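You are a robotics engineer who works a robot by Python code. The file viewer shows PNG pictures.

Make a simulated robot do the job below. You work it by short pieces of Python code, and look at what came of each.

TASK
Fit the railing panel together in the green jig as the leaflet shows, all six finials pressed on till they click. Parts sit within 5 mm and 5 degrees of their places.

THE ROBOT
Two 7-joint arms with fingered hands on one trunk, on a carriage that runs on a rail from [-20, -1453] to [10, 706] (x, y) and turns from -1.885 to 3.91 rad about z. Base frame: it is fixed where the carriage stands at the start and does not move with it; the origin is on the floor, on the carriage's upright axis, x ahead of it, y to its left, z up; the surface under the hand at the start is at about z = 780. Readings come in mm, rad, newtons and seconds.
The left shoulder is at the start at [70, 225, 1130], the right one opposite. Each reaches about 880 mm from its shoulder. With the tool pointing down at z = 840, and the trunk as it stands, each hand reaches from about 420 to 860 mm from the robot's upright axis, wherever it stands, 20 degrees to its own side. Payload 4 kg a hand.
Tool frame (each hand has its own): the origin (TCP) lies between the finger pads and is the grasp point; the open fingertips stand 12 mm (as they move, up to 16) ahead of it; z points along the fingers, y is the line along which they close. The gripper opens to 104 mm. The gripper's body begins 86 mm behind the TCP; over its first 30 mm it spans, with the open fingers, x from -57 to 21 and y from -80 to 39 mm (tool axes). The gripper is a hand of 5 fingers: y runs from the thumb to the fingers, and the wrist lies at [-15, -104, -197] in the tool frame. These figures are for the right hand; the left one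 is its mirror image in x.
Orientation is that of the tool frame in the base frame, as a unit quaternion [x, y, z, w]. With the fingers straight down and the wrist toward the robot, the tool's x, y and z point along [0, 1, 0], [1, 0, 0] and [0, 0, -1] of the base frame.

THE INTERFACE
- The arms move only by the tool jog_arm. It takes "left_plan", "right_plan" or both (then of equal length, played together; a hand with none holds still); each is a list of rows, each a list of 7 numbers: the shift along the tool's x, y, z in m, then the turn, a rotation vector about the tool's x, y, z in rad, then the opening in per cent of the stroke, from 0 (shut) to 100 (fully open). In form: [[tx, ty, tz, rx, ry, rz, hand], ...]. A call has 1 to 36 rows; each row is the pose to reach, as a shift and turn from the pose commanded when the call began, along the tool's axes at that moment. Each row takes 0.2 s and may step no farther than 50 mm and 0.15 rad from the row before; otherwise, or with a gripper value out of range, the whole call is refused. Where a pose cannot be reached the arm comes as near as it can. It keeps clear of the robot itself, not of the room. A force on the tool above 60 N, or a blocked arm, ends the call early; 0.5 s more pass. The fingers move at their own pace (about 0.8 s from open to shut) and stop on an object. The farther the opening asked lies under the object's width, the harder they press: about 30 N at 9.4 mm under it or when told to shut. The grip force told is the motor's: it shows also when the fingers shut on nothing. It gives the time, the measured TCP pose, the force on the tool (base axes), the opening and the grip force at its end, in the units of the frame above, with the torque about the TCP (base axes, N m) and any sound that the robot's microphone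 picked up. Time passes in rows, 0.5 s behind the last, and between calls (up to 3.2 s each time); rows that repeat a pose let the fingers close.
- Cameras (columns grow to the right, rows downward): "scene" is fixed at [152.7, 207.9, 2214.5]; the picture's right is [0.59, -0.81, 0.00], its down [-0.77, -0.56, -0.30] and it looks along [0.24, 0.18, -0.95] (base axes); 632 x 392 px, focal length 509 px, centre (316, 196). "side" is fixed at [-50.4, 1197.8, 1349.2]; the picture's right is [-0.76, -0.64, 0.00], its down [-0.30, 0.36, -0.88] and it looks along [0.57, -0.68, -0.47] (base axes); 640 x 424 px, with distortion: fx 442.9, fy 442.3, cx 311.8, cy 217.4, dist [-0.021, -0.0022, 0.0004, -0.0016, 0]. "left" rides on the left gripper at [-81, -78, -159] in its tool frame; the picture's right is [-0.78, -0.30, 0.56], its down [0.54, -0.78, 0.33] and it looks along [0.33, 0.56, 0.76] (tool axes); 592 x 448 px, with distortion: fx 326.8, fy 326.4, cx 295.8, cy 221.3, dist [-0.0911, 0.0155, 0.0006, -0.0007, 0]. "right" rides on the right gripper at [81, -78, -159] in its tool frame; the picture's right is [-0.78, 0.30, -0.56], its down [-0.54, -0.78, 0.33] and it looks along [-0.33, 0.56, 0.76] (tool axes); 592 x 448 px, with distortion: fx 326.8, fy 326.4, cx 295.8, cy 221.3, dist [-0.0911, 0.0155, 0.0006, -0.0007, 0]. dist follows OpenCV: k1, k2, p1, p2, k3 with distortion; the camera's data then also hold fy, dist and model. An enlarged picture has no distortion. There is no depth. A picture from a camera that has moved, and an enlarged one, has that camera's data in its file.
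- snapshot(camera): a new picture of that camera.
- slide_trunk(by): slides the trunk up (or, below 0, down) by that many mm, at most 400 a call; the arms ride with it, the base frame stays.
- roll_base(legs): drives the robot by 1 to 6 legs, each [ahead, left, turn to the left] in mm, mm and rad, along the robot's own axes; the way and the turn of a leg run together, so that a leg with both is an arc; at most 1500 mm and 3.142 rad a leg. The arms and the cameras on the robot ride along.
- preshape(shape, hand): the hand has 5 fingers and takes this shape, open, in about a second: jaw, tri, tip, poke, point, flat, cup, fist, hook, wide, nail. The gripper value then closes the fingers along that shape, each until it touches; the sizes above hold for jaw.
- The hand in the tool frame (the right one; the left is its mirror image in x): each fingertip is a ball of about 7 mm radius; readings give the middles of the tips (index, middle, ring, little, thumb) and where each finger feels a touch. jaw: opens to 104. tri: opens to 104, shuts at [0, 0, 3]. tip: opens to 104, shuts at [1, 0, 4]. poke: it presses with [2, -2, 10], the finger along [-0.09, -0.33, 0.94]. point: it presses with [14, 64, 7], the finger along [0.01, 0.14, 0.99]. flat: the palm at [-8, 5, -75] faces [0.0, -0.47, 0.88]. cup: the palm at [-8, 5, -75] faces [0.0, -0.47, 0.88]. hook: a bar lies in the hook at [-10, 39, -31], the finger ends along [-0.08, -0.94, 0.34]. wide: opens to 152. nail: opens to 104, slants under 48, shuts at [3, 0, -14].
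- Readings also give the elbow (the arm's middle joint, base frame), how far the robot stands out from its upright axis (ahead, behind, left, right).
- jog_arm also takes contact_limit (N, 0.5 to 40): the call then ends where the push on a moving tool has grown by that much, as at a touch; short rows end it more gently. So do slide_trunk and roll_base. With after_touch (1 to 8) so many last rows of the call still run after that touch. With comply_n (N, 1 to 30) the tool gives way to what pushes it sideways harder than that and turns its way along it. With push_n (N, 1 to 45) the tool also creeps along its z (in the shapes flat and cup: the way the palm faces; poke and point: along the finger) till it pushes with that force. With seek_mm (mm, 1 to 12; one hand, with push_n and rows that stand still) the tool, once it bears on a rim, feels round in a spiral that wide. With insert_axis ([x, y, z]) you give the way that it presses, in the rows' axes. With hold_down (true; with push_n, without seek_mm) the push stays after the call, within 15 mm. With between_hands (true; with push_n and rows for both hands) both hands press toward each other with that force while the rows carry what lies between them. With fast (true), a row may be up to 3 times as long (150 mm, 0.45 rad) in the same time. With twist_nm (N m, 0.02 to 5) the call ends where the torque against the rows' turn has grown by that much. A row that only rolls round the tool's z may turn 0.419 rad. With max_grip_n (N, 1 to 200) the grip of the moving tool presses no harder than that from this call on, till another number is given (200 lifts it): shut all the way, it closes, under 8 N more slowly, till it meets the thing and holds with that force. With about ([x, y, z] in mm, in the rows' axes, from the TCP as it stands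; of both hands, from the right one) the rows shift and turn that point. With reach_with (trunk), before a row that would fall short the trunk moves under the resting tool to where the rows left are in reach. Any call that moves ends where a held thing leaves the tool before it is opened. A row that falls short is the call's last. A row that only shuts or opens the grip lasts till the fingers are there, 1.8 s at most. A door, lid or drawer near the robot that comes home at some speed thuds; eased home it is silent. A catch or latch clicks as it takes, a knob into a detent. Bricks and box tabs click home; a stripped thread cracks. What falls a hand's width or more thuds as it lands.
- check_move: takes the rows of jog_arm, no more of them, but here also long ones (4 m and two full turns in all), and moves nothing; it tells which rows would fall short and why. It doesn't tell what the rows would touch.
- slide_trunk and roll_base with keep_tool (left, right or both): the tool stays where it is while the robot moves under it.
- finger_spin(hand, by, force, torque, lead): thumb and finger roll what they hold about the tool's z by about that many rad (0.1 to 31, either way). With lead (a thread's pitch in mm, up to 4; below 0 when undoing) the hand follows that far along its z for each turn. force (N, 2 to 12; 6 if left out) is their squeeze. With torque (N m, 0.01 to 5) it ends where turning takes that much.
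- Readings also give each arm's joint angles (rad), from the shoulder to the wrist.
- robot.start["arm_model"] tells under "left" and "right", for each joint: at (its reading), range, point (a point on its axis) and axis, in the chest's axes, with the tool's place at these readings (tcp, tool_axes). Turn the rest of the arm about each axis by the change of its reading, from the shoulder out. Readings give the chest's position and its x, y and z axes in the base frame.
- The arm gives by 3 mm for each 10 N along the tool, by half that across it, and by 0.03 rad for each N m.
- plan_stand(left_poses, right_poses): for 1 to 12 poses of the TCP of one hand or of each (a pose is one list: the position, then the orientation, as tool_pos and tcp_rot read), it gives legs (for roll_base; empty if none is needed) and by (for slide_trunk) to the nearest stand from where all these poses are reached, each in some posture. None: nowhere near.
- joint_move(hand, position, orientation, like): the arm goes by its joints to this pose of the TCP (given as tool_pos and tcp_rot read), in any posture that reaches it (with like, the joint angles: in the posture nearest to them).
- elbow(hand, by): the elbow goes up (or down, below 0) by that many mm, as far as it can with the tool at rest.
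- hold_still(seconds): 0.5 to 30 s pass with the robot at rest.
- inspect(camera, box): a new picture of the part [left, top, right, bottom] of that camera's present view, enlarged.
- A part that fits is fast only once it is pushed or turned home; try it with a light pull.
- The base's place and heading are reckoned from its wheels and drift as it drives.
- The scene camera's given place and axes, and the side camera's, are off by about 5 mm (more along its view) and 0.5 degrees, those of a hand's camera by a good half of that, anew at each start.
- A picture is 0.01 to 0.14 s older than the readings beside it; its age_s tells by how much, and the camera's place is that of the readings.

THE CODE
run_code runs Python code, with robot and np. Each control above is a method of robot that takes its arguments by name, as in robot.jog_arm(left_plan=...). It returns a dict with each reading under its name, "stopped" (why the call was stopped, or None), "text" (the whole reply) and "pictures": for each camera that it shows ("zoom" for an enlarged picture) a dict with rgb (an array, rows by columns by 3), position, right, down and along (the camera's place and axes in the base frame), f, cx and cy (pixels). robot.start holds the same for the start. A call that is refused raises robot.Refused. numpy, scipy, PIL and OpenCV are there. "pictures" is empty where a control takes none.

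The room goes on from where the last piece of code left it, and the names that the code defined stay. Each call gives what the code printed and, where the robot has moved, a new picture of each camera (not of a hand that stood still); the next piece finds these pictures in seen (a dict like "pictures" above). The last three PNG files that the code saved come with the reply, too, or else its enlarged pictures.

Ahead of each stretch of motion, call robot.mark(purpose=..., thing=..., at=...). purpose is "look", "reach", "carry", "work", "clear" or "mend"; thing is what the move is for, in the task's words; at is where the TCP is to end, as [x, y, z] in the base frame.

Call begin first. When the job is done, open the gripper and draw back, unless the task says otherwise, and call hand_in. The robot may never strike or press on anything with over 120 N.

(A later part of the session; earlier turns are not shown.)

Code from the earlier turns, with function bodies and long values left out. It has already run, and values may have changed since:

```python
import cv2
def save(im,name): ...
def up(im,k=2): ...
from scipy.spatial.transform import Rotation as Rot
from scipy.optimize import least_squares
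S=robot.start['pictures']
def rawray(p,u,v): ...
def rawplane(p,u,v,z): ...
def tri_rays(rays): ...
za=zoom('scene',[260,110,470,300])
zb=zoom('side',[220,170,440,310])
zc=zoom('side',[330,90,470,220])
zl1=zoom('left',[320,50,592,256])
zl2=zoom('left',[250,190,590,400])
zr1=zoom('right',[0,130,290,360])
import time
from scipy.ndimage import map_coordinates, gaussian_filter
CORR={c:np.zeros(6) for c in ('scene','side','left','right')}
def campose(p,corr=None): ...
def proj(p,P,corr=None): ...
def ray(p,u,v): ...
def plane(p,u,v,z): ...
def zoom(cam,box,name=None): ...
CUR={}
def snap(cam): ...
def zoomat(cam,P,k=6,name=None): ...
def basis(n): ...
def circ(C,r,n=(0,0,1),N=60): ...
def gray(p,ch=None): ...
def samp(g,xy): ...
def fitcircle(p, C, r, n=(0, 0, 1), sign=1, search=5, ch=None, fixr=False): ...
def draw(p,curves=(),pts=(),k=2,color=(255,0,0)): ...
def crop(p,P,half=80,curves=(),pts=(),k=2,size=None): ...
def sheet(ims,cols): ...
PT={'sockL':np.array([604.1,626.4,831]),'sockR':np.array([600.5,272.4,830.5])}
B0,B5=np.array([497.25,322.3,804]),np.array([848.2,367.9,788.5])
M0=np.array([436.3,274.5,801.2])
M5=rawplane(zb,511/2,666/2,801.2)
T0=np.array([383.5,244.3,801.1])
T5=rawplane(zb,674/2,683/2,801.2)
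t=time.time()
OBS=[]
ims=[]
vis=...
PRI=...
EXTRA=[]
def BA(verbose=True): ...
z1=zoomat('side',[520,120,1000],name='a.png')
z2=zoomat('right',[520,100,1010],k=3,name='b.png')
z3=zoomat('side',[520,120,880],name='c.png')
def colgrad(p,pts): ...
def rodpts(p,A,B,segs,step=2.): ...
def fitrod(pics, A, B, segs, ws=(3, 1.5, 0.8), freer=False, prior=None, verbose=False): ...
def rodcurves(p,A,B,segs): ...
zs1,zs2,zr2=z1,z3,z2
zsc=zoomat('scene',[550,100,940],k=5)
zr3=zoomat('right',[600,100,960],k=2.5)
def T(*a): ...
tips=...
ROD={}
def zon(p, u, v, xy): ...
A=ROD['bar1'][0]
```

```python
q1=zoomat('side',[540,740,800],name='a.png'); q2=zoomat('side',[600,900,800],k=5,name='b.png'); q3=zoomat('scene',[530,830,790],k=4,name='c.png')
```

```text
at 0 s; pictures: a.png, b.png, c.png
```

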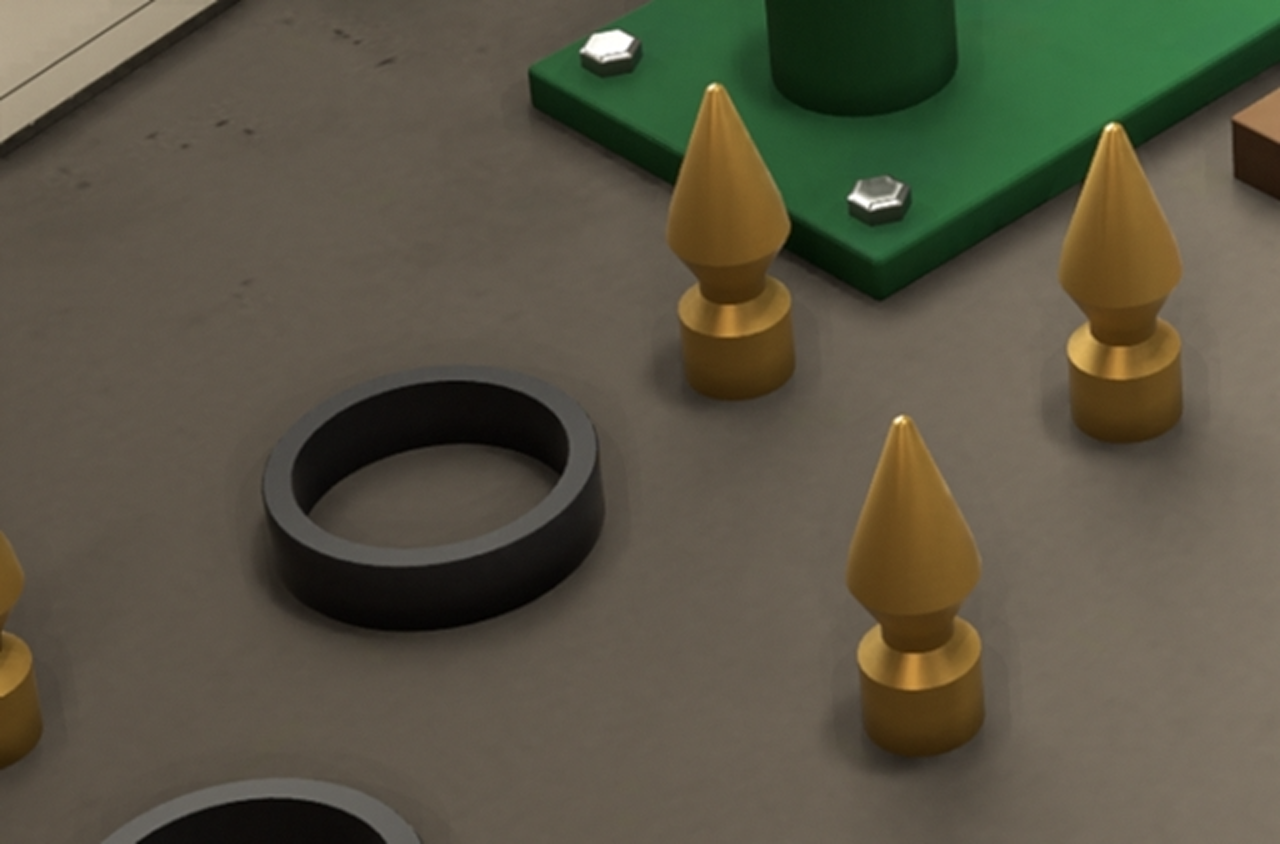

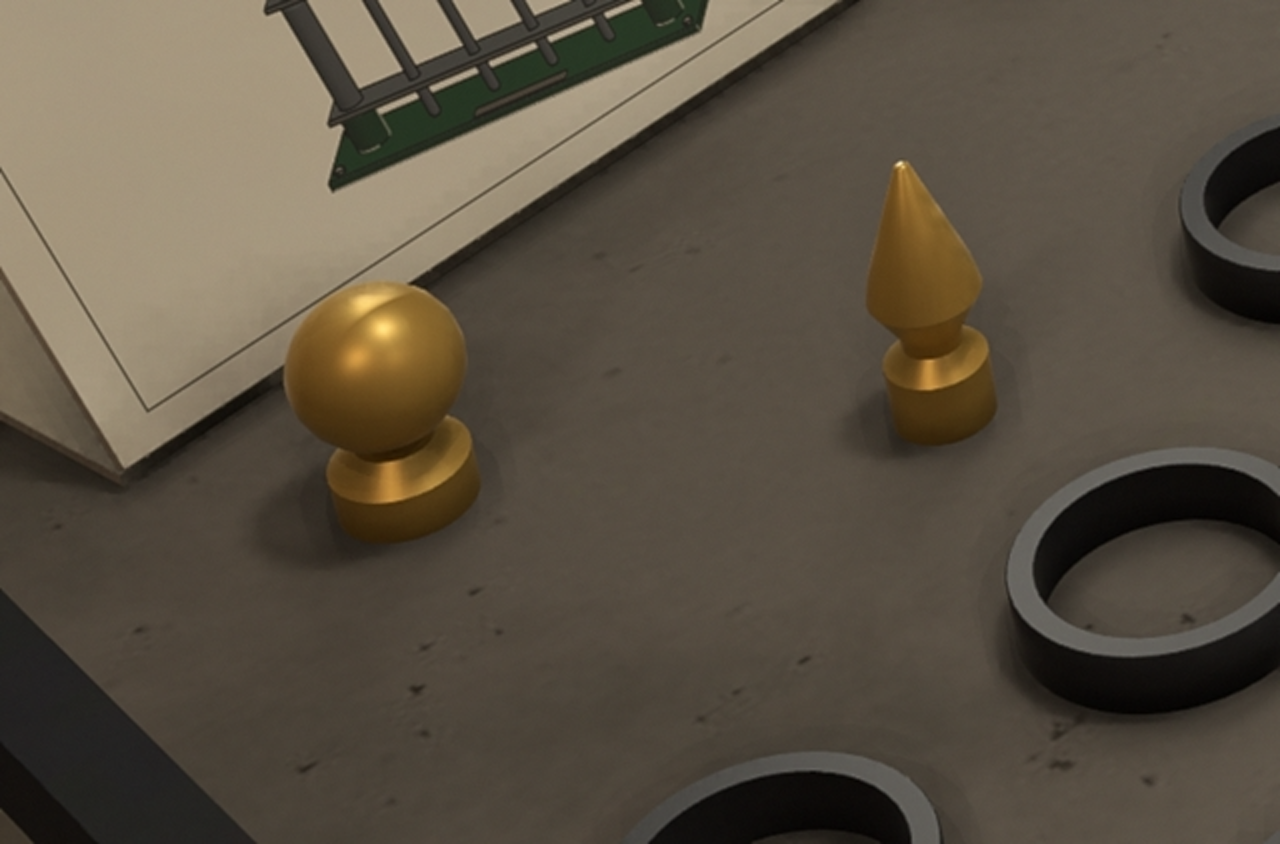

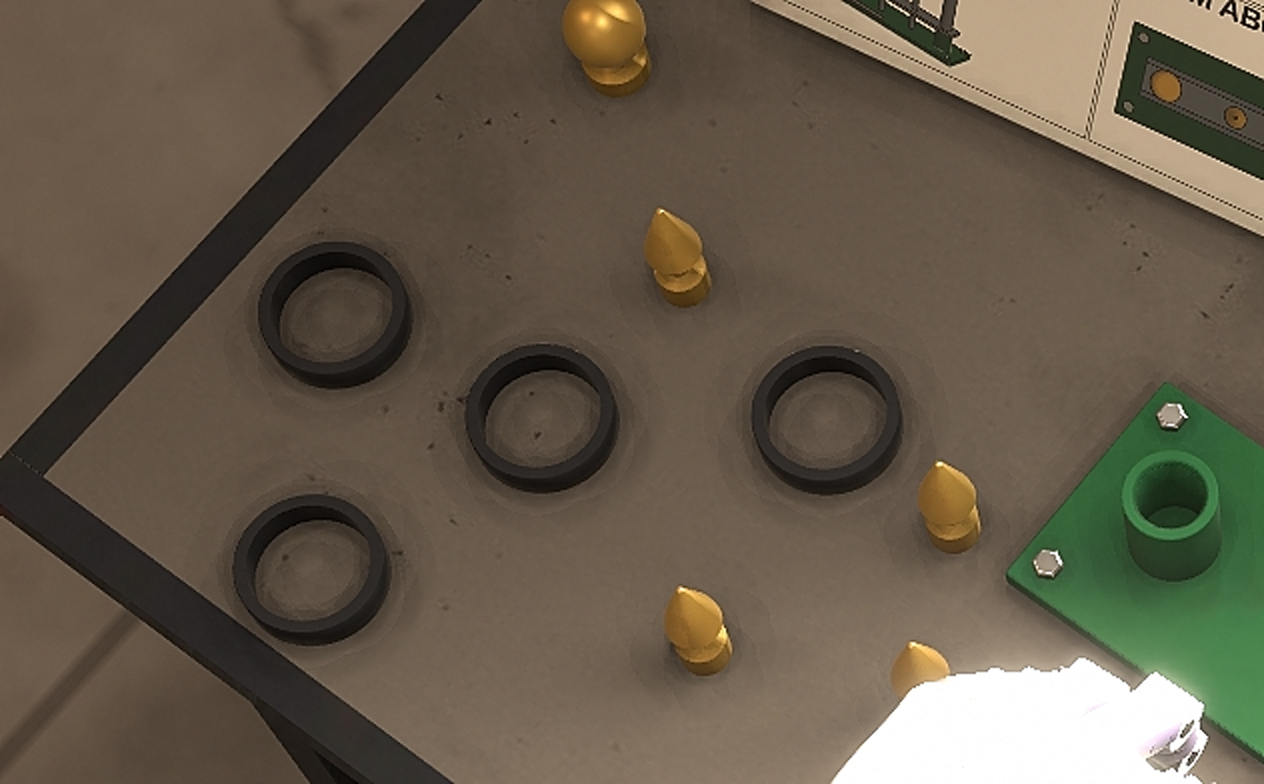

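```python
zb['cam']='side'
print('spear tips')
SP={'s1':T((q2,901,163),(q3,659,209)),'s2':T((q1,902,418),(q3,680,587)),'s3':T((q1,714,86),(q3,939,462)),'s4':T((q1,1115,125),(q3,913,642))}
for n,v in SP.items(): print(n,v)
print('ball1',T((q2,375,368),(q3,604,30)))
print('ball2',T((zb,248,234),(za,630,108)))
# jig plate corner
c=T((q1,880,260),(q3,1007,577))[0]; print('plate corner top',c,'bottom',zon(q1,880/2,299/2,c))
A=SP['s2'][0]
mm=np.linalg.norm(A-q1['position']); o,M=campose(q1); dep=(A-o)@M[:,2]
print('spear: widest z',zon(q1,914/2,573/2,A),'collar top z',zon(q1,920/2,653/2,A),'base z',zon(q1,923/2,716/2,A),'neck',zon(q1,918/2,632/2,A))
def halfw(p,u,v,A):
    o,d=ray(p,u/2,v/2); n=np.cross(d,[0,0,1]); n/=np.linalg.norm(n); return abs((A-o)@n)
print('radii',[halfw(q1,u,v,A) for u,v in((847,578),(982,568),(858,660),(981,648),(884,632),(953,628))])
A=T((q2,375,368),(q3,604,30))[0]
print('ball radii',[halfw(q2,u,v,A) for u,v in((284,372),(467,358),(328,478),(472,450))],'collar top z',zon(q2,400/2,461/2,A),'base z',zon(q2,408/2,498/2,A))
RG={}
for n,g in dict(r1=(486.7,947.7),r2=(500.4,854.8),r3=(565.7,765.9),r4=(400.1,885.2),r5=(508.8,506)).items():
    g=np.r_[g,789.]; zs=zoomat('side',g,k=5); zt=zoomat('scene',g)
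    Ci,ri,e=fitcircle(zs,g,22.3,search=8,sign=1)
    C2,r2,e2=fitcircle(zt,g-[0,0,5],27.5,search=8,sign=1)
    print(n,Ci,ri,e,C2,r2,e2); RG[n]=(zs,zt,Ci,ri,C2,r2)
save(sheet([crop(RG[n][0],RG[n][2],130,[circ(RG[n][2],RG[n][3])],size=280) for n in RG]+[crop(RG[n][1],RG[n][2],90,[circ(RG[n][4],RG[n][5]),circ(RG[n][2],RG[n][3])],size=280) for n in RG],5),'a.png')
```

```text
spear tips
s1 (array([581.943, 848.118, 839.321]), [np.float64(0.278137000791738), np.float64(0.27813700079178016)])
s2 (array([467.535, 745.486, 838.972]), [np.float64(0.42899022124718594), np.float64(0.42899022124727926)])
s3 (array([562.29 , 699.977, 838.743]), [np.float64(0.30282006958275937), np.float64(0.302820069582788)])
s4 (array([500.353, 663.746, 838.701]), [np.float64(0.6625524926707901), np.float64(0.6625524926709007)])
ball1 (array([639.572, 928.87 , 809.837]), [np.float64(0.7154916964500077), np.float64(0.7154916964498688)])
ball2 (array([747.646, 463.937, 810.967]), [np.float64(0.6266298299077107), np.float64(0.6266298299075413)])
plate corner top [556.211 669.146 787.376] bottom 779.0990803658335
spear: widest z 807.7620746328128 collar top z 791.3643246386214 base z 778.2789333347516 neck 795.7057157700228
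radii [np.float64(10.290973303829007), np.float64(11.400681839737477), np.float64(9.602071944858674), np.float64(10.374602044306199), np.float64(5.06957604855852), np.float64(6.075460148956311)]
ball radii [np.float64(15.64601690370787), np.float64(15.288721701939235), np.float64(13.112007580142993), np.float64(12.290528976587286)] collar top z 787.7144958324631 base z 778.6636507493217
r1 [493.253 944.422 789.   ] 23.541980756545033 0.022906432713591156 [488.967 943.109 784.   ] 28.270484794414916 0.08709689472400228
r2 [506.605 851.467 789.   ] 23.514551972438884 0.02897201840436578 [502.293 851.035 784.   ] 28.334213365675733 0.0933639426082582
r3 [570.766 762.142 789.   ] 23.52721152612384 0.04099807719907744 [565.605 762.525 784.   ] 28.22944847320678 0.114867414508673
r4 [406.221 882.094 789.   ] 23.537012118485514 0.017041687985756965 [402.885 881.33  784.   ] 28.370474578369215 0.10539799745161069
r5 [513.313 500.39  789.   ] 23.466322358427256 0.04751456927642508 [509.015 502.555 784.   ] 27.8435843570429 0.15682515622286686
at 0 s; pictures: a.png
```

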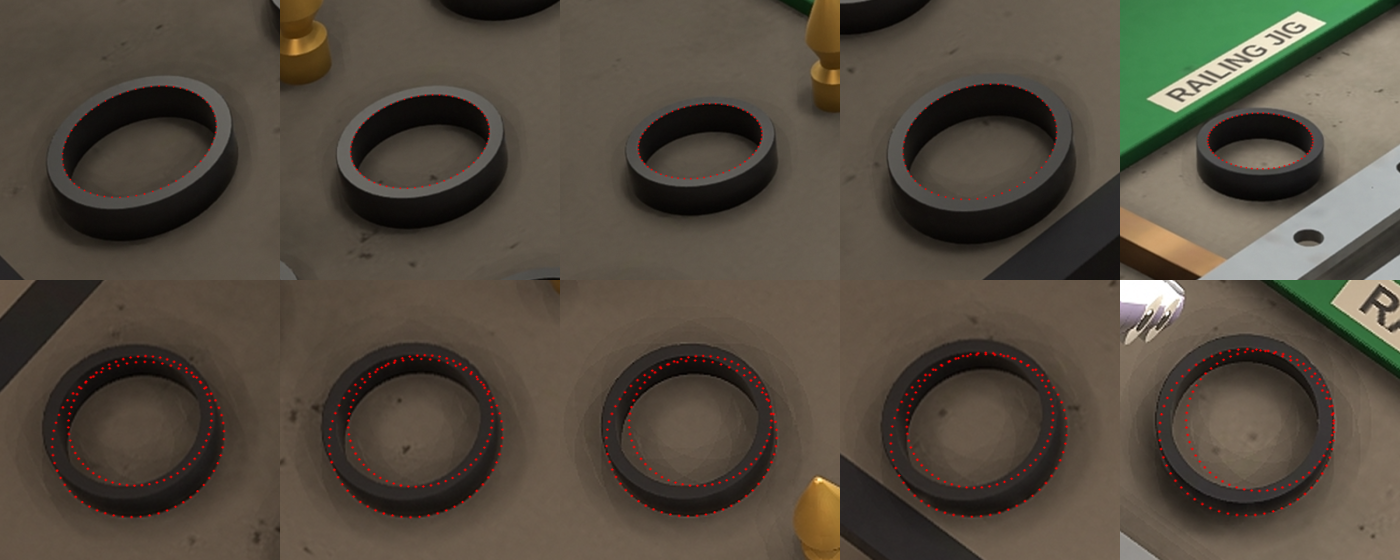

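```python
def edgefit(pics,model,x0,prior,ws=(3,1.5,0.8),verbose=False,sat=8):
    # model(x,o)-> (P[N,3], n[N,3], use[N]) edge points with outward search directions, for a camera at o
    x=np.array(x0,float); x0=x.copy(); prior=np.array(prior,float)
    for w in ws:
        data=[]
        for p in pics:
            o,_=campose(p); P,n,use=model(x,o)
            s=np.arange(-w,w+.001,0.05); d,ok=colgrad(p,P[:,None]+n[:,None]*s[None,:,None])
            i=d.argmax(1); m=d.max(1); ok&=(i>0)&(i<len(s)-1)&use
            uv=proj(p,P+n*s[i][:,None]); g=(proj(p,P+n*0.1)-proj(p,P))/0.1; pxmm=np.linalg.norm(g,axis=1)
            tn=model.tan(x,o) if hasattr(model,'tan') else None
            if tn is not None:
                tt=proj(p,P+tn*0.1)-proj(p,P); tt/=np.linalg.norm(tt,axis=1)[:,None]+1e-9; nn=np.c_[-tt[:,1],tt[:,0]]
            else: nn=g/pxmm[:,None]
            st=np.clip(m/0.05/np.maximum(pxmm,1e-3)/sat,0,1)*ok
            data.append((p,o,uv,nn,st,np.linalg.norm(P-o,axis=1)/p['f']))
        def res(x): return np.concatenate([st*sc*np.sum((proj(p,model(x,o)[0])-uv)*nn,1) for p,o,uv,nn,st,sc in data]+[0.2*(x-x0)/prior])
        f=least_squares(res,x,x_scale=np.minimum(prior,1),loss='cauchy',f_scale=0.2*w/1.5+.05); x=f.x
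    if verbose:
        for p,o,uv,nn,st,sc in data:
            e=sc*np.sum((proj(p,model(x,o)[0])-uv)*nn,1); print('   ',p['cam'],int((st>0.3).sum()),np.round(np.median(np.abs(e[st>0.3])),2) if (st>0.3).any() else None,end='')
        print()
    return x
class RingM:
    # x: centre(3), tilt(2), ro, ri, half width
    def __init__(s,n0): s.n0=np.array(n0,float); s.a,s.b=basis(n0)
    def axis(s,x): n=s.n0+x[3]*s.a+x[4]*s.b; return n/np.linalg.norm(n)
    def __call__(s,x,o):
        n=s.axis(x); C=x[:3]; a=s.a-n*(s.a@n); a/=np.linalg.norm(a); b=np.cross(n,a); t=np.linspace(0,2*np.pi,60,endpoint=False)
        rad=np.outer(np.cos(t),a)+np.outer(np.sin(t),b); v=o-C; v/=np.linalg.norm(v); sg=np.sign(v@n); f=rad@v
        P=np.vstack([C+sg*x[7]*n+rad*x[5],C+sg*x[7]*n+rad*x[6],C-sg*x[7]*n+rad*x[5],C-sg*x[7]*n+rad*x[6]])
        s._t=np.tile(np.cross(n,rad),(4,1)); N=np.cross(s._t,v); N/=np.linalg.norm(N,axis=1)[:,None]
        return P,N,np.r_[np.ones(120,bool),f>0.1,f<-0.25]
    def tan(s,x,o): s(x,o); return s._t
def modelpts(m,x,p): P,n,u=m(x,campose(p)[0]); return P[u]
RINGS={}; ims=[]
for n,(zs,zt,Ci,ri,C2,r2) in RG.items():
    C=plane(zs,*proj(zs,Ci),792.3)-[0,0,7]; m=RingM([0,0,1])
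    x=edgefit([zs,zt],m,np.r_[C,0,0,28,23.3,7],[3,3,3,1e-4,1e-4,1,1,1],ws=(2,1.2,.8),verbose=True,sat=3); RINGS[n]=x; print(n,x)
    ims+=[crop(zs,C,130,[modelpts(m,x,zs)],size=260),crop(zt,C,90,[modelpts(m,x,zt)],size=260)]
save(sheet(ims,5),'a.png')
for nm,a,b,c in (('M',(zb,440,682),(zb,501,714),(zb,1031,284)),('T',(zb,602,695),(zb,668,729),(zb,1166,296))):
    A,B,C=[plane(p,u/2,v/2,797.9) for p,u,v in (a,b,c)]; print(nm,A,B,C,np.linalg.norm(A-B),np.linalg.norm(A-C))
A=plane(zb,501/2,714/2,797.9); print('thick',797.9-zon(zb,501/2,725/2,A))
zl1['cam']='left';zl2['cam']='left'
print([plane(zl2,u/2,v/2,797.9) for u,v in((1039,82),(1102,144),(186,528),(271,602))])
print('B near corners',[plane(zl1,u/2,v/2,801.6) for u,v in((780,636),(665,716))],[plane(zl1,u/2,v/2,784.7) for u,v in((165,149),(103,209))])
print('battens',[plane(zb,u/2,v/2,792) for u,v in((384,553),(412,536),(725,729),(757,711),(1118,420),(1149,405))])
print('leaflet',T((q2,122,482),(z1,0,0))[0]*0, plane(q2,122/2,482/2,778),plane(zb,112/2,356/2,778))
```

```text
side 170 0.06    scene 160 0.1
r1 [490.253 945.778 785.157  -0.     -0.     28.107  23.446   6.901]
    side 172 0.06    scene 155 0.1
r2 [503.526 853.325 785.176  -0.     -0.     28.121  23.426   6.874]
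    side 170 0.05    scene 159 0.1
r3 [567.239 764.559 785.251  -0.     -0.     28.131  23.428   6.885]
    side 167 0.06    scene 156 0.06
r4 [403.829 883.713 785.033  -0.     -0.     28.125  23.441   6.9  ]
    side 168 0.05    scene 144 0.1
r5 [510.317 504.136 785.108  -0.     -0.     28.137  23.431   6.854]
M [456.531 652.266 797.9  ] [427.671 652.391 797.9  ] [451.452 251.231 797.9  ] 28.859310340455973 401.0669105327899
T [407.411 621.157 797.9  ] [377.636 621.616 797.9  ] [398.109 222.137 797.9  ] 29.778790848772214 399.128215591875
thick 4.7870805950083195
[array([451.984, 251.476, 797.9  ]), array([421.954, 252.267, 797.9  ]), array([457.631, 651.406, 797.9  ]), array([408.012, 621.082, 797.9  ])]
B near corners [array([477.938, 299.059, 801.6  ]), array([473.346, 340.3  , 801.6  ])] [array([874.951, 349.957, 784.7  ]), array([869.329, 391.603, 784.7  ])]
battens [array([534.515, 598.444, 792.   ]), array([534.261, 582.621, 792.   ]), array([366.879, 602.624, 792.   ]), array([364.316, 587.037, 792.   ]), array([365.056, 325.555, 792.   ]), array([361.041, 305.913, 792.   ])]
leaflet [-0.  0.  0.] [687.321 962.324 778.   ] [754.012 545.354 778.   ]
at 0 s; pictures: a.png
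```

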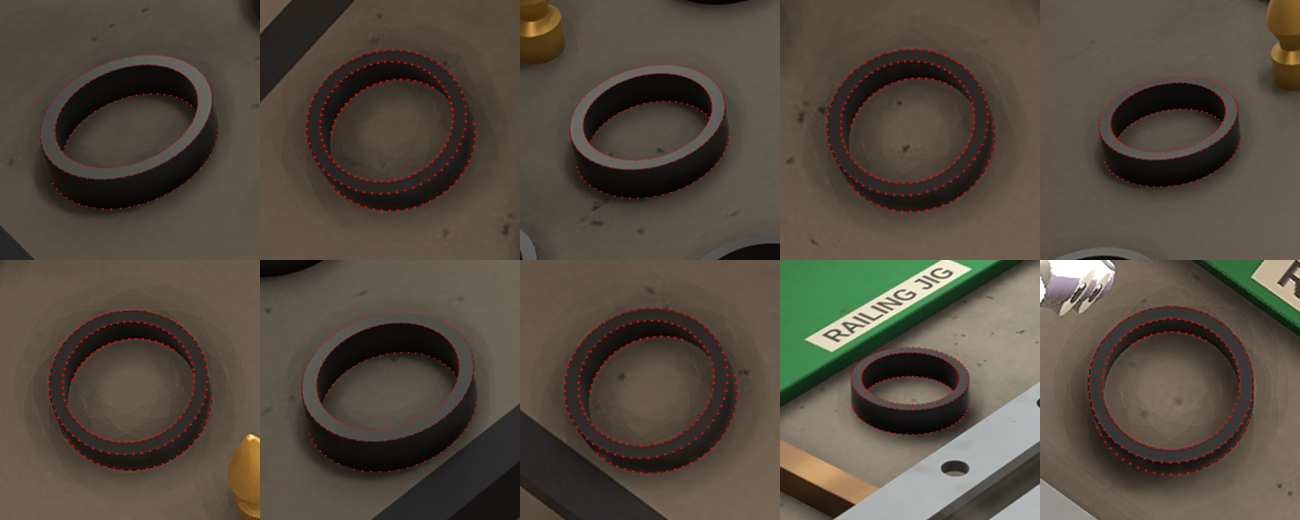

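```python
AM=robot.start['arm_model']
def rotm(ax,a):
    x,y,z=ax; K=np.array([[0,-z,y],[z,0,-x],[-y,x,0]]); return np.eye(3)+np.sin(a)*K+(1-np.cos(a))*K@K
def fk(h,q):
    m=AM[h]; R=np.eye(3); t=np.zeros(3); pts=[];axs=[]
    for i in range(7):
        ax=np.array(m['axis'][i]); ax=ax/np.linalg.norm(ax); p=np.array(m['point'][i]); pts.append(R@p+t); axs.append(R@ax)
        Ri=rotm(ax,q[i]-m['at'][i]); t=t+R@(p-Ri@p); R=R@Ri
    return R@np.array(m['tcp'])+t,R@np.array(m['tool_axes']).T,np.array(pts),np.array(axs)
def ik(h,P,R,q0,it=60,mid=0.05):
    lo,hi=np.array(AM[h]['range']).T; q=np.array(q0,float)
    for k in range(it):
        p,r,pts,axs=fk(h,q); e=np.r_[(P-p)/300,Rot.from_matrix(R@r.T).as_rotvec()]
        J=np.vstack([np.cross(axs,p-pts).T/300,axs.T]); Ji=J.T@np.linalg.inv(J@J.T+1e-3*np.eye(6))
        u=(q-(lo+hi)/2)/((hi-lo)/2); g=-mid*u**5*(k<it-8)
        dq=Ji@e+(np.eye(7)-np.linalg.pinv(J)@J)@g*3; dq*=min(1,0.25/max(np.abs(dq).max(),1e-9)); q=np.clip(q+dq,lo,hi)
    p,r,pts,axs=fk(h,q)
    return q,np.linalg.norm(P-p),np.min(np.minimum(q-lo,hi-q)),pts
RD=np.array([[0,1,0],[1,0,0],[0,0,-1.]]).T
def Rz(d): return Rot.from_euler('z',d,degrees=True).as_matrix()
def Ry(d): return Rot.from_euler('y',d,degrees=True).as_matrix()
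def Rx(d): return Rot.from_euler('x',d,degrees=True).as_matrix()
RF=Ry(-90)@RD
print(RF)
seqR=[('post1',[493,136,1005],RD),('post2',[492,61,1005],RD),('post2up',[492,61,1070],RD),('sockR',[601,273,1065],RD),('sockL',[606,627,1065],RD),('sockLd',[606,627,1010],RD),('bar3',[627,59,1010],RD),('bar3up',[627,59,1200],RD),('h4',[605,555,1200],RD),('h1',[602,345,1200],RD),('h1d',[602,345,1015],RD),('Mrail',[440,452,795],RD),('Mup',[603,450,1060],RD)]
seqL=[('Bup',[674,345,900],Rz(-82.7)@RD),('B',[674,345,790],Rz(-82.7)@RD),('Bhi',[603,450,1060],RD),('Blo',[603,450,831],RD),('ball2',[747,464,810],RD),('Mrail',[440,452,795],RD),('Trail',[388,422,795],RD),('r1',[516,946,785],RD),('r4',[430,884,785],RD),('mid',[500,700,950],Ry(-45)@RD),('slot5',[605,591,1018],RF),('slot1',[601,309,1018],RF),('mid',[500,700,950],Ry(-45)@RD),('ball1',[640,929,810],RD),('finL',[606,627,1070],RD),('finR',[601,273,1070],RD)]
def test(y,hd,zt,show=False):
    out=[]
    for h,seq in(('right',seqR),('left',seqL)):
        q=AM[h]['at']
        for n,P,R in seq:
            q,e,mg,pts=ik(h,Rz(-hd)@(np.array(P,float)-[0,y,zt]),Rz(-hd)@R,q)
            out.append((round(mg-e/20,2),h[0]+n))
            if show: print(h,n,q.round(2),round(e,1),round(mg,2),'elbow',(Rz(hd)@pts[3]+[0,y,zt]).round(),'wrist',(Rz(hd)@pts[5]+[0,y,zt]).round())
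    return sorted(out)[:5]
for y,hd,zt in((350,0,1130),(400,0,1130),(400,0,1230),(400,0,1300),(450,0,1230),(380,0,1200)):
    print(y,hd,zt,[(float(a),b) for a,b in test(y,hd,zt)])
test(400,0,1200,True)
```

```text
[[ 0.  0.  1.]
 [ 1.  0.  0.]
 [ 0.  1. -0.]]
350 0 1130 [(-14.2, 'lB'), (-11.3, 'lball2'), (-10.95, 'lBup'), (-7.22, 'rsockL'), (-6.21, 'lTrail')]
400 0 1130 [(-15.92, 'lB'), (-13.19, 'lball2'), (-12.91, 'lBup'), (-8.74, 'lTrail'), (-7.37, 'lBlo')]
400 0 1230 [(-25.39, 'lball2'), (-24.89, 'lTrail'), (-23.71, 'lslot1'), (-21.01, 'lBlo'), (-19.75, 'lMrail')]
400 0 1300 [(-28.07, 'lslot1'), (-26.73, 'lball2'), (-24.44, 'lTrail'), (-22.84, 'lB'), (-21.36, 'lBlo')]
450 0 1230 [(-27.95, 'lTrail'), (-27.32, 'lball2'), (-26.68, 'lslot1'), (-23.87, 'lMrail'), (-21.33, 'lB')]
380 0 1200 [(-25.43, 'lTrail'), (-23.72, 'lball2'), (-20.99, 'lslot1'), (-18.27, 'lMrail'), (-17.86, 'lB')]
right post1 [ 1.53  1.23 -1.52  2.24 -2.14  1.26 -2.05] 0.0 0.27 elbow [ 201. -139. 1196.] wrist [ 389.  121. 1202.]
right post2 [ 1.43  1.42 -1.41  2.17 -2.05  1.14 -2.29] 0.0 0.34 elbow [ 140. -158. 1193.] wrist [ 388.   46. 1202.]
right post2up [ 1.56  1.4  -1.33  2.15 -1.89  1.29 -2.36] 0.0 0.36 elbow [ 147. -157. 1204.] wrist [ 388.   46. 1267.]
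right sockR [ 1.81  0.68 -1.69  1.81 -1.98  1.3  -1.93] 0.0 0.7 elbow [ 340.  -22. 1263.] wrist [ 497.  258. 1262.]
right sockL [ 1.8  -0.38 -1.72  0.85 -1.87  1.33 -1.84] 0.0 0.02 elbow [ 371.  319. 1267.] wrist [ 502.  612. 1262.]
right sockLd [ 1.7  -0.38 -1.76  0.88 -1.96  1.29 -1.78] 0.0 0.03 elbow [ 377.  318. 1235.] wrist [ 502.  612. 1207.]
right bar3 [ 1.66  1.09 -1.66  1.68 -1.93  1.03 -2.44] 0.0 0.57 elbow [ 245. -117. 1213.] wrist [ 523.   44. 1207.]
right bar3up [ 1.98  0.98 -1.57  1.5  -1.69  1.37 -2.61] 0.0 0.39 elbow [ 259.  -97. 1281.] wrist [ 523.   44. 1397.]
right h4 [ 2.06 -0.17 -1.68  1.   -1.66  1.42 -1.95] 0.0 0.23 elbow [ 363.  254. 1355.] wrist [ 501.  540. 1397.]
right h1 [ 2.09  0.43 -1.69  1.57 -1.69  1.4  -1.99] 0.0 0.61 elbow [ 346.   50. 1355.] wrist [ 498.  330. 1397.]
right h1d [ 1.78  0.47 -1.8   1.75 -2.05  1.24 -1.74] 0.0 0.76 elbow [ 376.   37. 1260.] wrist [ 498.  330. 1212.]
right Mrail [ 1.43  0.09 -2.1   1.86 -2.52  1.38 -1.05] 0.0 0.35 elbow [ 405.  162. 1141.] wrist [336. 437. 992.]
right Mup [ 1.88  0.18 -1.79  1.53 -1.91  1.29 -1.7 ] 0.0 0.58 elbow [ 394.  135. 1298.] wrist [ 499.  435. 1257.]
left Bup [-1.15  2.57  0.97  1.17  2.63 -0.64 -1.07] 293.4 0.0 elbow [ 343.  796. 1309.] wrist [ 636.  675. 1263.]
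left B [-1.15  2.57  0.89  1.21  2.73 -0.46 -1.23] 369.8 0.0 elbow [ 343.  797. 1308.] wrist [ 632.  677. 1236.]
left Bhi [-0.59  2.57  0.12  1.94  2.86  0.08  0.69] 177.9 0.0 elbow [ 247.  808. 1426.] wrist [ 463.  724. 1204.]
left Blo [-1.15  2.57  1.01  2.14  2.86  1.39 -1.32] 368.1 0.0 elbow [ 343.  796. 1310.] wrist [ 401.  512. 1173.]
left ball2 [-1.15  2.57  1.17  1.96  2.86  1.41 -1.43] 495.9 0.0 elbow [ 343.  795. 1313.] wrist [ 451.  504. 1232.]
left Mrail [-1.15  2.57  1.    2.51  2.86  2.01 -0.94] 428.3 0.0 elbow [ 343.  796. 1310.] wrist [ 284.  518. 1162.]
left Trail [-1.15  2.57  1.35  2.51  2.86  2.01 -1.37] 540.2 0.0 elbow [ 342.  794. 1316.] wrist [ 270.  492. 1235.]
left r1 [-1.15  1.96  0.32  1.43  2.26 -0.04 -0.33] 48.5 0.0 elbow [ 199.  938. 1237.] wrist [ 426.  961. 1011.]
left r4 [-0.96  2.14 -0.23  1.83  2.37  0.38 -0.26] 0.0 0.19 elbow [ 229.  913. 1288.] wrist [326. 899. 982.]
left mid [-1.11  2.1   0.19  2.33  2.49  1.36 -0.74] 0.0 0.04 elbow [ 237.  916. 1261.] wrist [ 287.  715. 1016.]
left slot5 [-1.15  2.57  0.5   1.92  2.33  2.01 -0.72] 192.3 0.0 elbow [ 342.  802. 1302.] wrist [ 456.  630. 1056.]
left slot1 [-1.15  2.57  1.04  2.01  2.18  2.01 -1.58] 441.4 0.0 elbow [ 343.  796. 1311.] wrist [ 444.  516. 1190.]
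left mid [-1.11  2.1   0.19  2.33  2.49  1.36 -0.74] 0.0 0.04 elbow [ 237.  916. 1261.] wrist [ 287.  715. 1016.]
left ball1 [-1.15  2.2   0.49  1.12  2.62 -0.21 -0.51] 157.7 0.0 elbow [ 267.  894. 1268.] wrist [ 549.  944. 1125.]
left finL [-0.82  2.42  0.74  1.82  1.45 -0.82  1.11] 0.0 0.15 elbow [ 272.  841. 1370.] wrist [ 502.  642. 1267.]
left finR [-1.15  2.57  1.34  1.63  1.25 -1.33  1.64] 269.3 0.0 elbow [ 342.  794. 1316.] wrist [ 527.  532. 1319.]
at 0 s; pictures: none, as the robot has not moved
```

```python
def track(h,q,seq,y,hd,zt,show=False,n=6):
    worst=[]; prev=None
    for nm,P,R in seq:
        P=np.array(P,float); m=9
        for s in (np.linspace(0,1,n+1)[1:] if prev is not None else [1]):
            Pi=P if prev is None else prev[0]+(P-prev[0])*s
            Ri=R if prev is None else Rot.from_rotvec(s*Rot.from_matrix(R@prev[1].T).as_rotvec()).as_matrix()@prev[1]
            q,e,mg,pts=ik(h,Rz(-hd)@(Pi-[0,y,zt]),Rz(-hd)@Ri,q,it=60 if prev is None else 20); m=min(m,mg-e/20)
        prev=(P,R); worst.append((round(float(m),2),nm))
        if show: print(h,nm,q.round(2),round(e,1),round(m,2),'elbow',(Rz(hd)@pts[3]+[0,y,zt]).round(),'wrist',(Rz(hd)@pts[5]+[0,y,zt]).round())
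    return sorted(worst)[:5]
for q0 in ([1.5,0.5,-1.5,1.5,-1.9,1.3,-1.8],[1.5,0.5,-1.5,1.5,1.3,-1.3,1.3],[0.5,0.5,-0.5,1.5,-1.,1.3,-1.8],AM['left']['at']):
    for y,hd,zt in((400,0,1200),(370,0,1160)):
        print(q0,y,zt,track('left',q0,seqL,y,hd,zt))
track('left',[1.5,0.5,-1.5,1.5,-1.9,1.3,-1.8],seqL,400,0,1180,True)
track('left',[1.5,0.5,-1.5,1.5,1.3,-1.3,1.3],seqL,400,0,1180,True)
```

```text
[1.5, 0.5, -1.5, 1.5, -1.9, 1.3, -1.8] 400 1200 [(-13.54, 'slot5'), (-8.12, 'mid'), (-7.4, 'slot1'), (-6.45, 'mid'), (-6.04, 'ball1')]
[1.5, 0.5, -1.5, 1.5, -1.9, 1.3, -1.8] 370 1160 [(-25.28, 'slot1'), (-22.06, 'mid'), (-14.82, 'slot5'), (-7.5, 'ball1'), (-7.0, 'mid')]
[1.5, 0.5, -1.5, 1.5, 1.3, -1.3, 1.3] 400 1200 [(-0.04, 'B'), (0.18, 'mid'), (0.18, 'mid'), (0.23, 'slot5'), (0.3, 'r1')]
[1.5, 0.5, -1.5, 1.5, 1.3, -1.3, 1.3] 370 1160 [(0.14, 'mid'), (0.15, 'mid'), (0.18, 'r1'), (0.18, 'slot5'), (0.24, 'Trail')]
[0.5, 0.5, -0.5, 1.5, -1.0, 1.3, -1.8] 400 1200 [(-13.54, 'slot5'), (-8.12, 'mid'), (-7.4, 'slot1'), (-6.45, 'mid'), (-6.04, 'ball1')]
[0.5, 0.5, -0.5, 1.5, -1.0, 1.3, -1.8] 370 1160 [(-25.28, 'slot1'), (-22.06, 'mid'), (-14.82, 'slot5'), (-7.5, 'ball1'), (-7.0, 'mid')]
[-0.15097, 1.32889, 0.95609, 2.02895, 1.48196, -1.77325, 0.26162] 400 1200 [(-26.53, 'Trail'), (-24.26, 'ball2'), (-21.81, 'slot1'), (-21.28, 'Mrail'), (-18.47, 'B')]
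[-0.15097, 1.32889, 0.95609, 2.02895, 1.48196, -1.77325, 0.26162] 370 1160 [(-15.95, 'B'), (-13.18, 'ball2'), (-12.43, 'Bup'), (-12.27, 'Bhi'), (-10.96, 'Mrail')]
left Bup [ 1.4  -0.17 -1.12  0.22 -1.47  1.22 -3.  ] 50.1 -2.51 elbow [ 398.  548. 1133.] wrist [ 702.  450. 1103.]
left B [ 1.21 -0.15 -1.08  0.25 -1.53  1.07 -3.  ] 49.3 -2.61 elbow [ 386.  557. 1072.] wrist [680. 457. 992.]
left Bhi [ 1.88  0.46 -1.74  1.71 -1.92  1.31 -1.82] 0.0 -1.52 elbow [ 370.  758. 1272.] wrist [ 499.  465. 1257.]
left Blo [ 1.47  0.41 -1.89  1.63 -2.39  1.1  -1.6 ] 0.0 0.47 elbow [ 387.  744. 1141.] wrist [ 499.  465. 1028.]
left ball2 [ 1.39  0.17 -1.84  0.87 -2.1   0.8  -2.1 ] 0.0 0.5 elbow [ 402.  662. 1114.] wrist [ 643.  479. 1007.]
left Mrail [ 1.36  0.48 -2.    2.11 -2.67  1.41 -1.23] 0.0 0.19 elbow [ 372.  765. 1106.] wrist [336. 467. 992.]
left Trail [ 1.44  0.29 -2.14  2.18 -2.62  1.5  -0.97] 0.0 0.2 elbow [ 397.  705. 1126.] wrist [284. 437. 992.]
left r1 [ 1.07  1.41 -1.6   1.46 -1.69  0.4  -3.  ] 0.2 -0.01 elbow [ 135.  957. 1144.] wrist [412. 961. 982.]
left r4 [ 0.74  1.6  -1.4   1.87 -2.35  0.37 -2.32] 0.0 0.1 elbow [  79.  965. 1176.] wrist [326. 899. 982.]
left mid [ 1.05  1.46 -1.68  2.51 -2.86  1.17 -1.31] 151.5 -7.58 elbow [ 118.  961. 1150.] wrist [ 260.  693. 1045.]
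left slot5 [ 1.91 -0.1  -2.57  2.05 -2.86  2.01  0.03] 172.2 -12.72 elbow [ 393.  579. 1278.] wrist [340. 433. 997.]
left slot1 [ 1.7  -0.4  -2.57  1.45 -2.86  2.01 -0.5 ] 21.0 -7.42 elbow [ 378.  482. 1202.] wrist [399. 301. 938.]
left mid [ 1.97  1.27 -2.57  2.51 -2.86  1.32 -1.08] 110.8 -5.64 elbow [ 180.  946. 1208.] wrist [ 276.  677. 1062.]
left ball1 [ 1.18  1.08 -1.51  1.06 -1.56  0.59 -3.  ] 7.2 -5.3 elbow [ 235.  916. 1114.] wrist [ 536.  944. 1008.]
left finL [ 1.78  0.91 -1.58  1.81 -1.93  1.29 -2.19] 0.0 0.13 elbow [ 291.  880. 1226.] wrist [ 502.  642. 1267.]
left finR [ 1.9  -0.04 -1.75  1.3  -1.84  1.34 -1.74] 0.0 0.36 elbow [ 391.  590. 1287.] wrist [ 497.  288. 1267.]
left Bup [ 1.3   0.02 -1.17  0.68  1.61 -1.19 -0.94] 0.0 0.43 elbow [ 400.  615. 1098.] wrist [ 676.  450. 1097.]
left B [ 1.19 -0.15 -1.04  0.28  1.54 -1.09 -1.26] 0.0 0.25 elbow [ 384.  557. 1066.] wrist [676. 450. 987.]
left Bhi [ 1.56  0.45 -1.33  1.71  0.99 -1.58  1.18] 0.0 0.43 elbow [ 385.  755. 1182.] wrist [ 499.  465. 1257.]
left Blo [ 1.21  0.45 -1.55  1.63  0.61 -1.26  1.33] 0.0 0.52 elbow [ 365.  754. 1070.] wrist [ 499.  465. 1028.]
left ball2 [ 1.18  0.17 -1.32  0.87  0.69 -0.97  0.85] 0.0 0.57 elbow [ 384.  663. 1054.] wrist [ 643.  479. 1007.]
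left Mrail [ 0.83  0.55 -1.44  2.11  0.25 -1.59  1.46] 0.0 0.41 elbow [294. 785. 979.] wrist [336. 467. 992.]
left Trail [ 0.73  0.45 -1.46  2.18  0.14 -1.74  1.49] 0.0 0.26 elbow [282. 755. 947.] wrist [284. 437. 992.]
left r1 [ 0.75  1.4  -1.22  1.46  1.41 -0.45  0.11] 0.0 0.25 elbow [ 127.  957. 1129.] wrist [412. 961. 982.]
left r4 [ 0.5   1.6  -1.17  1.87  0.78 -0.37  0.84] 0.0 0.64 elbow [  80.  965. 1178.] wrist [326. 899. 982.]
left mid [ 0.54  1.43 -1.16  2.37 -0.6  -0.99  1.87] 0.0 0.14 elbow [ 111.  959. 1127.] wrist [ 287.  715. 1016.]
left slot5 [ 0.45  0.74 -0.97  1.85 -1.59 -1.09  2.09] 0.0 0.19 elbow [194. 843. 950.] wrist [408. 606. 914.]
left slot1 [ 0.6   0.03 -1.19  1.44 -1.66 -1.2   1.75] 0.0 0.43 elbow [270. 615. 904.] wrist [404. 324. 914.]
left mid [-0.08  1.31 -0.48  2.37 -0.55 -0.89  1.68] 0.0 0.14 elbow [  80.  951. 1082.] wrist [ 287.  715. 1016.]
left ball1 [ 0.86  1.02 -0.93  1.06  1.31 -0.76 -0.08] 0.0 0.27 elbow [ 222.  907. 1065.] wrist [ 536.  944. 1007.]
left finL [ 1.44  0.86 -1.13  1.81  1.06 -1.51  0.85] 0.0 0.5 elbow [ 305.  870. 1157.] wrist [ 502.  642. 1267.]
left finR [ 1.78 -0.03 -1.58  1.3   1.15 -1.46  1.36] 0.0 0.37 elbow [ 402.  594. 1251.] wrist [ 497.  288. 1267.]
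at 0 s; pictures: none, as the robot has not moved
```

```python
def pq(P,R): return [float(v) for v in list(P)+list(Rot.from_matrix(R).as_quat())]
r=robot.plan_stand(left_poses=[pq(P,R) for n,P,R in seqL if n in('B','Bhi','ball2','Trail','r1','r4','slot5','slot1','ball1','finR','finL')],right_poses=[pq(P,R) for n,P,R in seqR if n in('post2','sockL','sockLd','bar3up','h4','h1d')])
print(r['text'])
for y,hd,zt in((400,0,1130),(400,0,1160),(410,0,1160),(420,0,1130),(420,-3,1160),(400,0,1180)):
    print(y,hd,zt,track('left',[1.5,0.5,-1.5,1.5,1.3,-1.3,1.3],seqL,y,hd,zt),'\n    ',track('right',AM['right']['at'],seqR,y,hd,zt))
```

```text
legs: None
by: None
400 0 1130 [(0.06, 'mid'), (0.06, 'mid'), (0.1, 'slot5'), (0.16, 'r1'), (0.2, 'ball1')] 
     [(-0.18, 'sockL'), (0.0, 'sockLd'), (0.16, 'h4'), (0.29, 'h1'), (0.3, 'post1')]
400 0 1160 [(0.11, 'mid'), (0.11, 'mid'), (0.15, 'slot5'), (0.21, 'r1'), (0.24, 'Trail')] 
     [(0.01, 'sockL'), (0.01, 'sockLd'), (0.19, 'h4'), (0.28, 'post1'), (0.29, 'post2')]
410 0 1160 [(0.1, 'mid'), (0.1, 'mid'), (0.14, 'slot5'), (0.22, 'r1'), (0.23, 'Trail')] 
     [(0.05, 'sockL'), (0.05, 'sockLd'), (0.23, 'h4'), (0.29, 'post1'), (0.29, 'post2')]
420 0 1130 [(0.04, 'mid'), (0.04, 'mid'), (0.08, 'slot5'), (0.17, 'ball1'), (0.17, 'r1')] 
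     [(0.08, 'sockL'), (0.08, 'sockLd'), (0.23, 'h4'), (0.26, 'bar3up'), (0.31, 'post1')]
420 -3 1160 [(0.06, 'mid'), (0.06, 'mid'), (0.11, 'slot5'), (0.19, 'ball1'), (0.19, 'r1')] 
     [(0.0, 'sockL'), (0.01, 'sockLd'), (0.19, 'h4'), (0.28, 'bar3up'), (0.3, 'h1')]
400 0 1180 [(0.14, 'mid'), (0.14, 'mid'), (0.19, 'slot5'), (0.25, 'B'), (0.25, 'r1')] 
     [(0.02, 'sockL'), (0.02, 'sockLd'), (0.21, 'h4'), (0.27, 'post1'), (0.28, 'post2')]
at 0 s; pictures: scene, side
```

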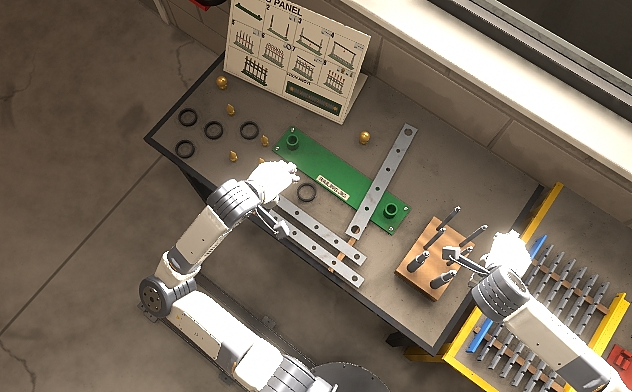

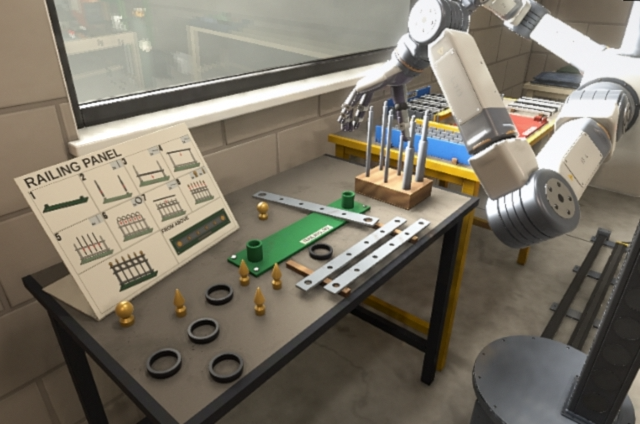

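```python
for n,P,R in seqL:
    if n in('B','Bhi','ball2','Trail','r1','r4','slot5','slot1','ball1','finR'):
        r=robot.plan_stand(left_poses=[pq(P,R)]); print('L',n,r['legs'],r['by'])
for ns in (('post2','sockL','sockLd'),('post2','sockL','sockLd','bar3up','h4','h1d'),('post2','post1','bar3up','h4','h1d','sockR')):
    r=robot.plan_stand(right_poses=[pq(P,R) for n,P,R in seqR if n in ns]); print('R',ns,r['legs'],r['by'])
for ns in (('B','Bhi','ball2'),('Bhi','Trail','Mrail'),('r1','r4','slot5','slot1'),('r1','r4','slot5','slot1','ball1','finR','finL','Trail'),('B','Bhi','ball2','r1','r4','slot5','slot1','ball1','finR','finL','Trail')):
    r=robot.plan_stand(left_poses=[pq(P,R) for n,P,R in seqL if n in ns]); print('L',ns,r['legs'],r['by'])
```

```text
L B [[1.8, 136.8, 0.0], [0.0, 0.0, -0.524]] -100.0
L Bhi [] 0.0
L ball2 [[2.1, 155.0, 0.0], [0.0, 0.0, -0.262]] -100.0
L Trail [] 0.0
L r1 [[4.9, 361.8, 0.0]] 0.0
L r4 [[3.1, 230.0, 0.0]] 0.0
L slot5 [] -100.0
L slot1 [] 0.0
L ball1 [[6.9, 509.8, 0.0]] 0.0
L finR [] 0.0
R ('post2', 'sockL', 'sockLd') [[6.1, 455.0, 0.0], [0.0, 0.0, 0.262]] 0.0
R ('post2', 'sockL', 'sockLd', 'bar3up', 'h4', 'h1d') [[5.9, 436.8, 0.0], [0.0, 0.0, 0.262]] 100.0
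R ('post2', 'post1', 'bar3up', 'h4', 'h1d', 'sockR') [[6.1, 455.0, 0.0]] 200.0
L ('B', 'Bhi', 'ball2') [[1.8, 136.8, 0.0], [0.0, 0.0, -0.524]] -100.0
L ('Bhi', 'Trail', 'Mrail') [] 0.0
L ('r1', 'r4', 'slot5', 'slot1') [[4.9, 361.8, 0.0]] 0.0
L ('r1', 'r4', 'slot5', 'slot1', 'ball1', 'finR', 'finL', 'Trail') [[6.1, 455.0, 0.0], [0.0, 0.0, -0.524]] 0.0
L ('B', 'Bhi', 'ball2', 'r1', 'r4', 'slot5', 'slot1', 'ball1', 'finR', 'finL', 'Trail') [[6.1, 455.0, 0.0], [0.0, 0.0, -0.524]] 0.0
at 0 s; pictures: scene, side
```

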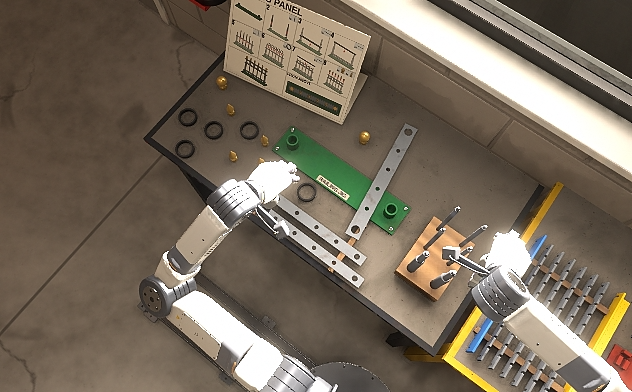

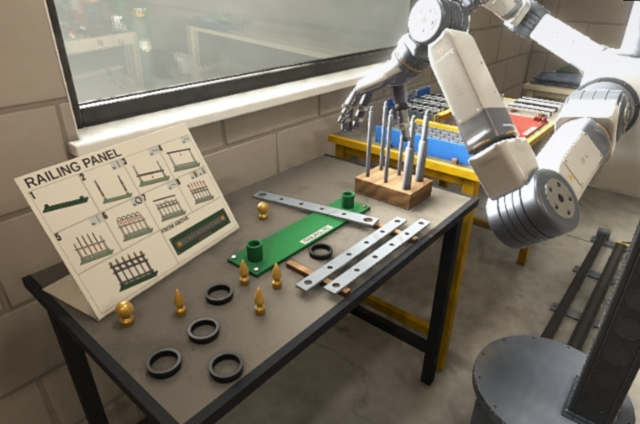

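```python
LAST={}
def upd(r):
    for k,v in r.items():
        if k not in('pictures',): LAST[k]=v
    for c,p in r.get('pictures',{}).items():
        if c in CORR: CUR[c]=dict(p); CUR[c]['cam']=c
    return r
upd(robot.start)
robot.mark(purpose='reach',thing='first post',at=[493,136,1010])
r=upd(robot.roll_base(legs=[[5.5,400,0]],keep_tool='right')); print(r['text'])
r=upd(robot.preshape(shape='tri',hand='right')); print(r['text'])
```

```text
time_s: 8.5
left_tool_pos: [389.0, 874.0, 1101.4]
left_tcp_rot: [0.707, 0.707, 0.0, 0.001]
left_contact_force: [0.3, 0.6, 0.2]
left_wrist_torque: [0.02, 0.0, 0.02]
left_grip_width: 103.8
left_grasp_force: 0.0
left_shape: jaw
left_fingertips: [[-6.2, 57.5, 3.6], [10.7, 59.0, 3.8], [28.0, 59.7, -0.6], [43.2, 56.5, -19.0], [0.2, -58.3, 1.4]]
left_joint angles: [-0.15, 1.333, 0.956, 2.026, 1.485, -1.773, 0.262]
left_elbow: [76.5, 951.2, 1065.8]
right_tool_pos: [518.6, 26.5, 1155.9]
right_tcp_rot: [0.708, 0.707, -0.001, 0.0]
right_contact_force: [-0.6, 0.2, 0.1]
right_wrist_torque: [0.01, -0.01, -0.02]
right_grip_width: 103.8
right_grasp_force: 0.1
right_shape: jaw
right_fingertips: [[5.8, 58.4, 2.7], [-10.7, 58.9, 4.1], [-27.7, 59.4, 0.6], [-43.0, 56.8, -19.0], [0.1, -59.7, 2.1]]
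right_joint angles: [1.897, 1.23, -1.257, 1.827, -1.67, 1.609, -2.564]
right_elbow: [197.6, -146.8, 1175.1]
trunk travel left (down, up): [-623.0, 317.0]
robot x, y, heading: [5.4, 390.7, -0.003]
stands out: [589.0, 228.0, 624.0, 2067.0]
chest position: [5.5, 392.9, 1128.3]
chest axes: [[1.0, -0.0001, 0.0003], [0.0001, 1.0, -0.0004], [-0.0003, 0.0004, 1.0]]
time_s: 9.4
left_tool_pos: [389.4, 873.6, 1101.5]
left_tcp_rot: [0.707, 0.707, 0.0, 0.001]
left_contact_force: [0.1, -0.8, 0.5]
left_wrist_torque: [0.0, 0.02, 0.0]
left_grip_width: 103.8
left_grasp_force: 0.0
left_shape: jaw
left_fingertips: [[-6.2, 57.5, 3.6], [10.7, 59.0, 3.8], [28.0, 59.7, -0.6], [43.2, 56.5, -19.0], [0.2, -58.3, 1.4]]
left_joint angles: [-0.15, 1.333, 0.956, 2.026, 1.485, -1.773, 0.262]
left_elbow: [76.5, 951.2, 1065.8]
right_tool_pos: [518.8, 26.0, 1155.5]
right_tcp_rot: [0.708, 0.707, -0.001, 0.0]
right_contact_force: [-0.4, -0.4, -0.1]
right_wrist_torque: [-0.05, -0.01, -0.03]
right_grip_width: 102.1
right_grasp_force: 0.0
right_shape: tri
right_fingertips: [[7.5, 57.7, 2.3], [-8.9, 58.8, 4.3], [-24.5, -6.6, -50.7], [-37.0, -9.0, -56.3], [0.1, -59.7, 2.1]]
right_joint angles: [1.897, 1.23, -1.257, 1.827, -1.67, 1.609, -2.562]
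right_elbow: [197.6, -146.8, 1175.1]
trunk travel left (down, up): [-623.0, 317.0]
robot x, y, heading: [5.4, 390.7, -0.003]
stands out: [589.0, 228.0, 624.0, 2067.0]
chest position: [5.8, 392.5, 1128.3]
chest axes: [[1.0, -0.0001, 0.0001], [0.0001, 1.0, 0.0], [-0.0001, 0.0, 1.0]]
at 9 s; pictures: scene, right, left, side
```

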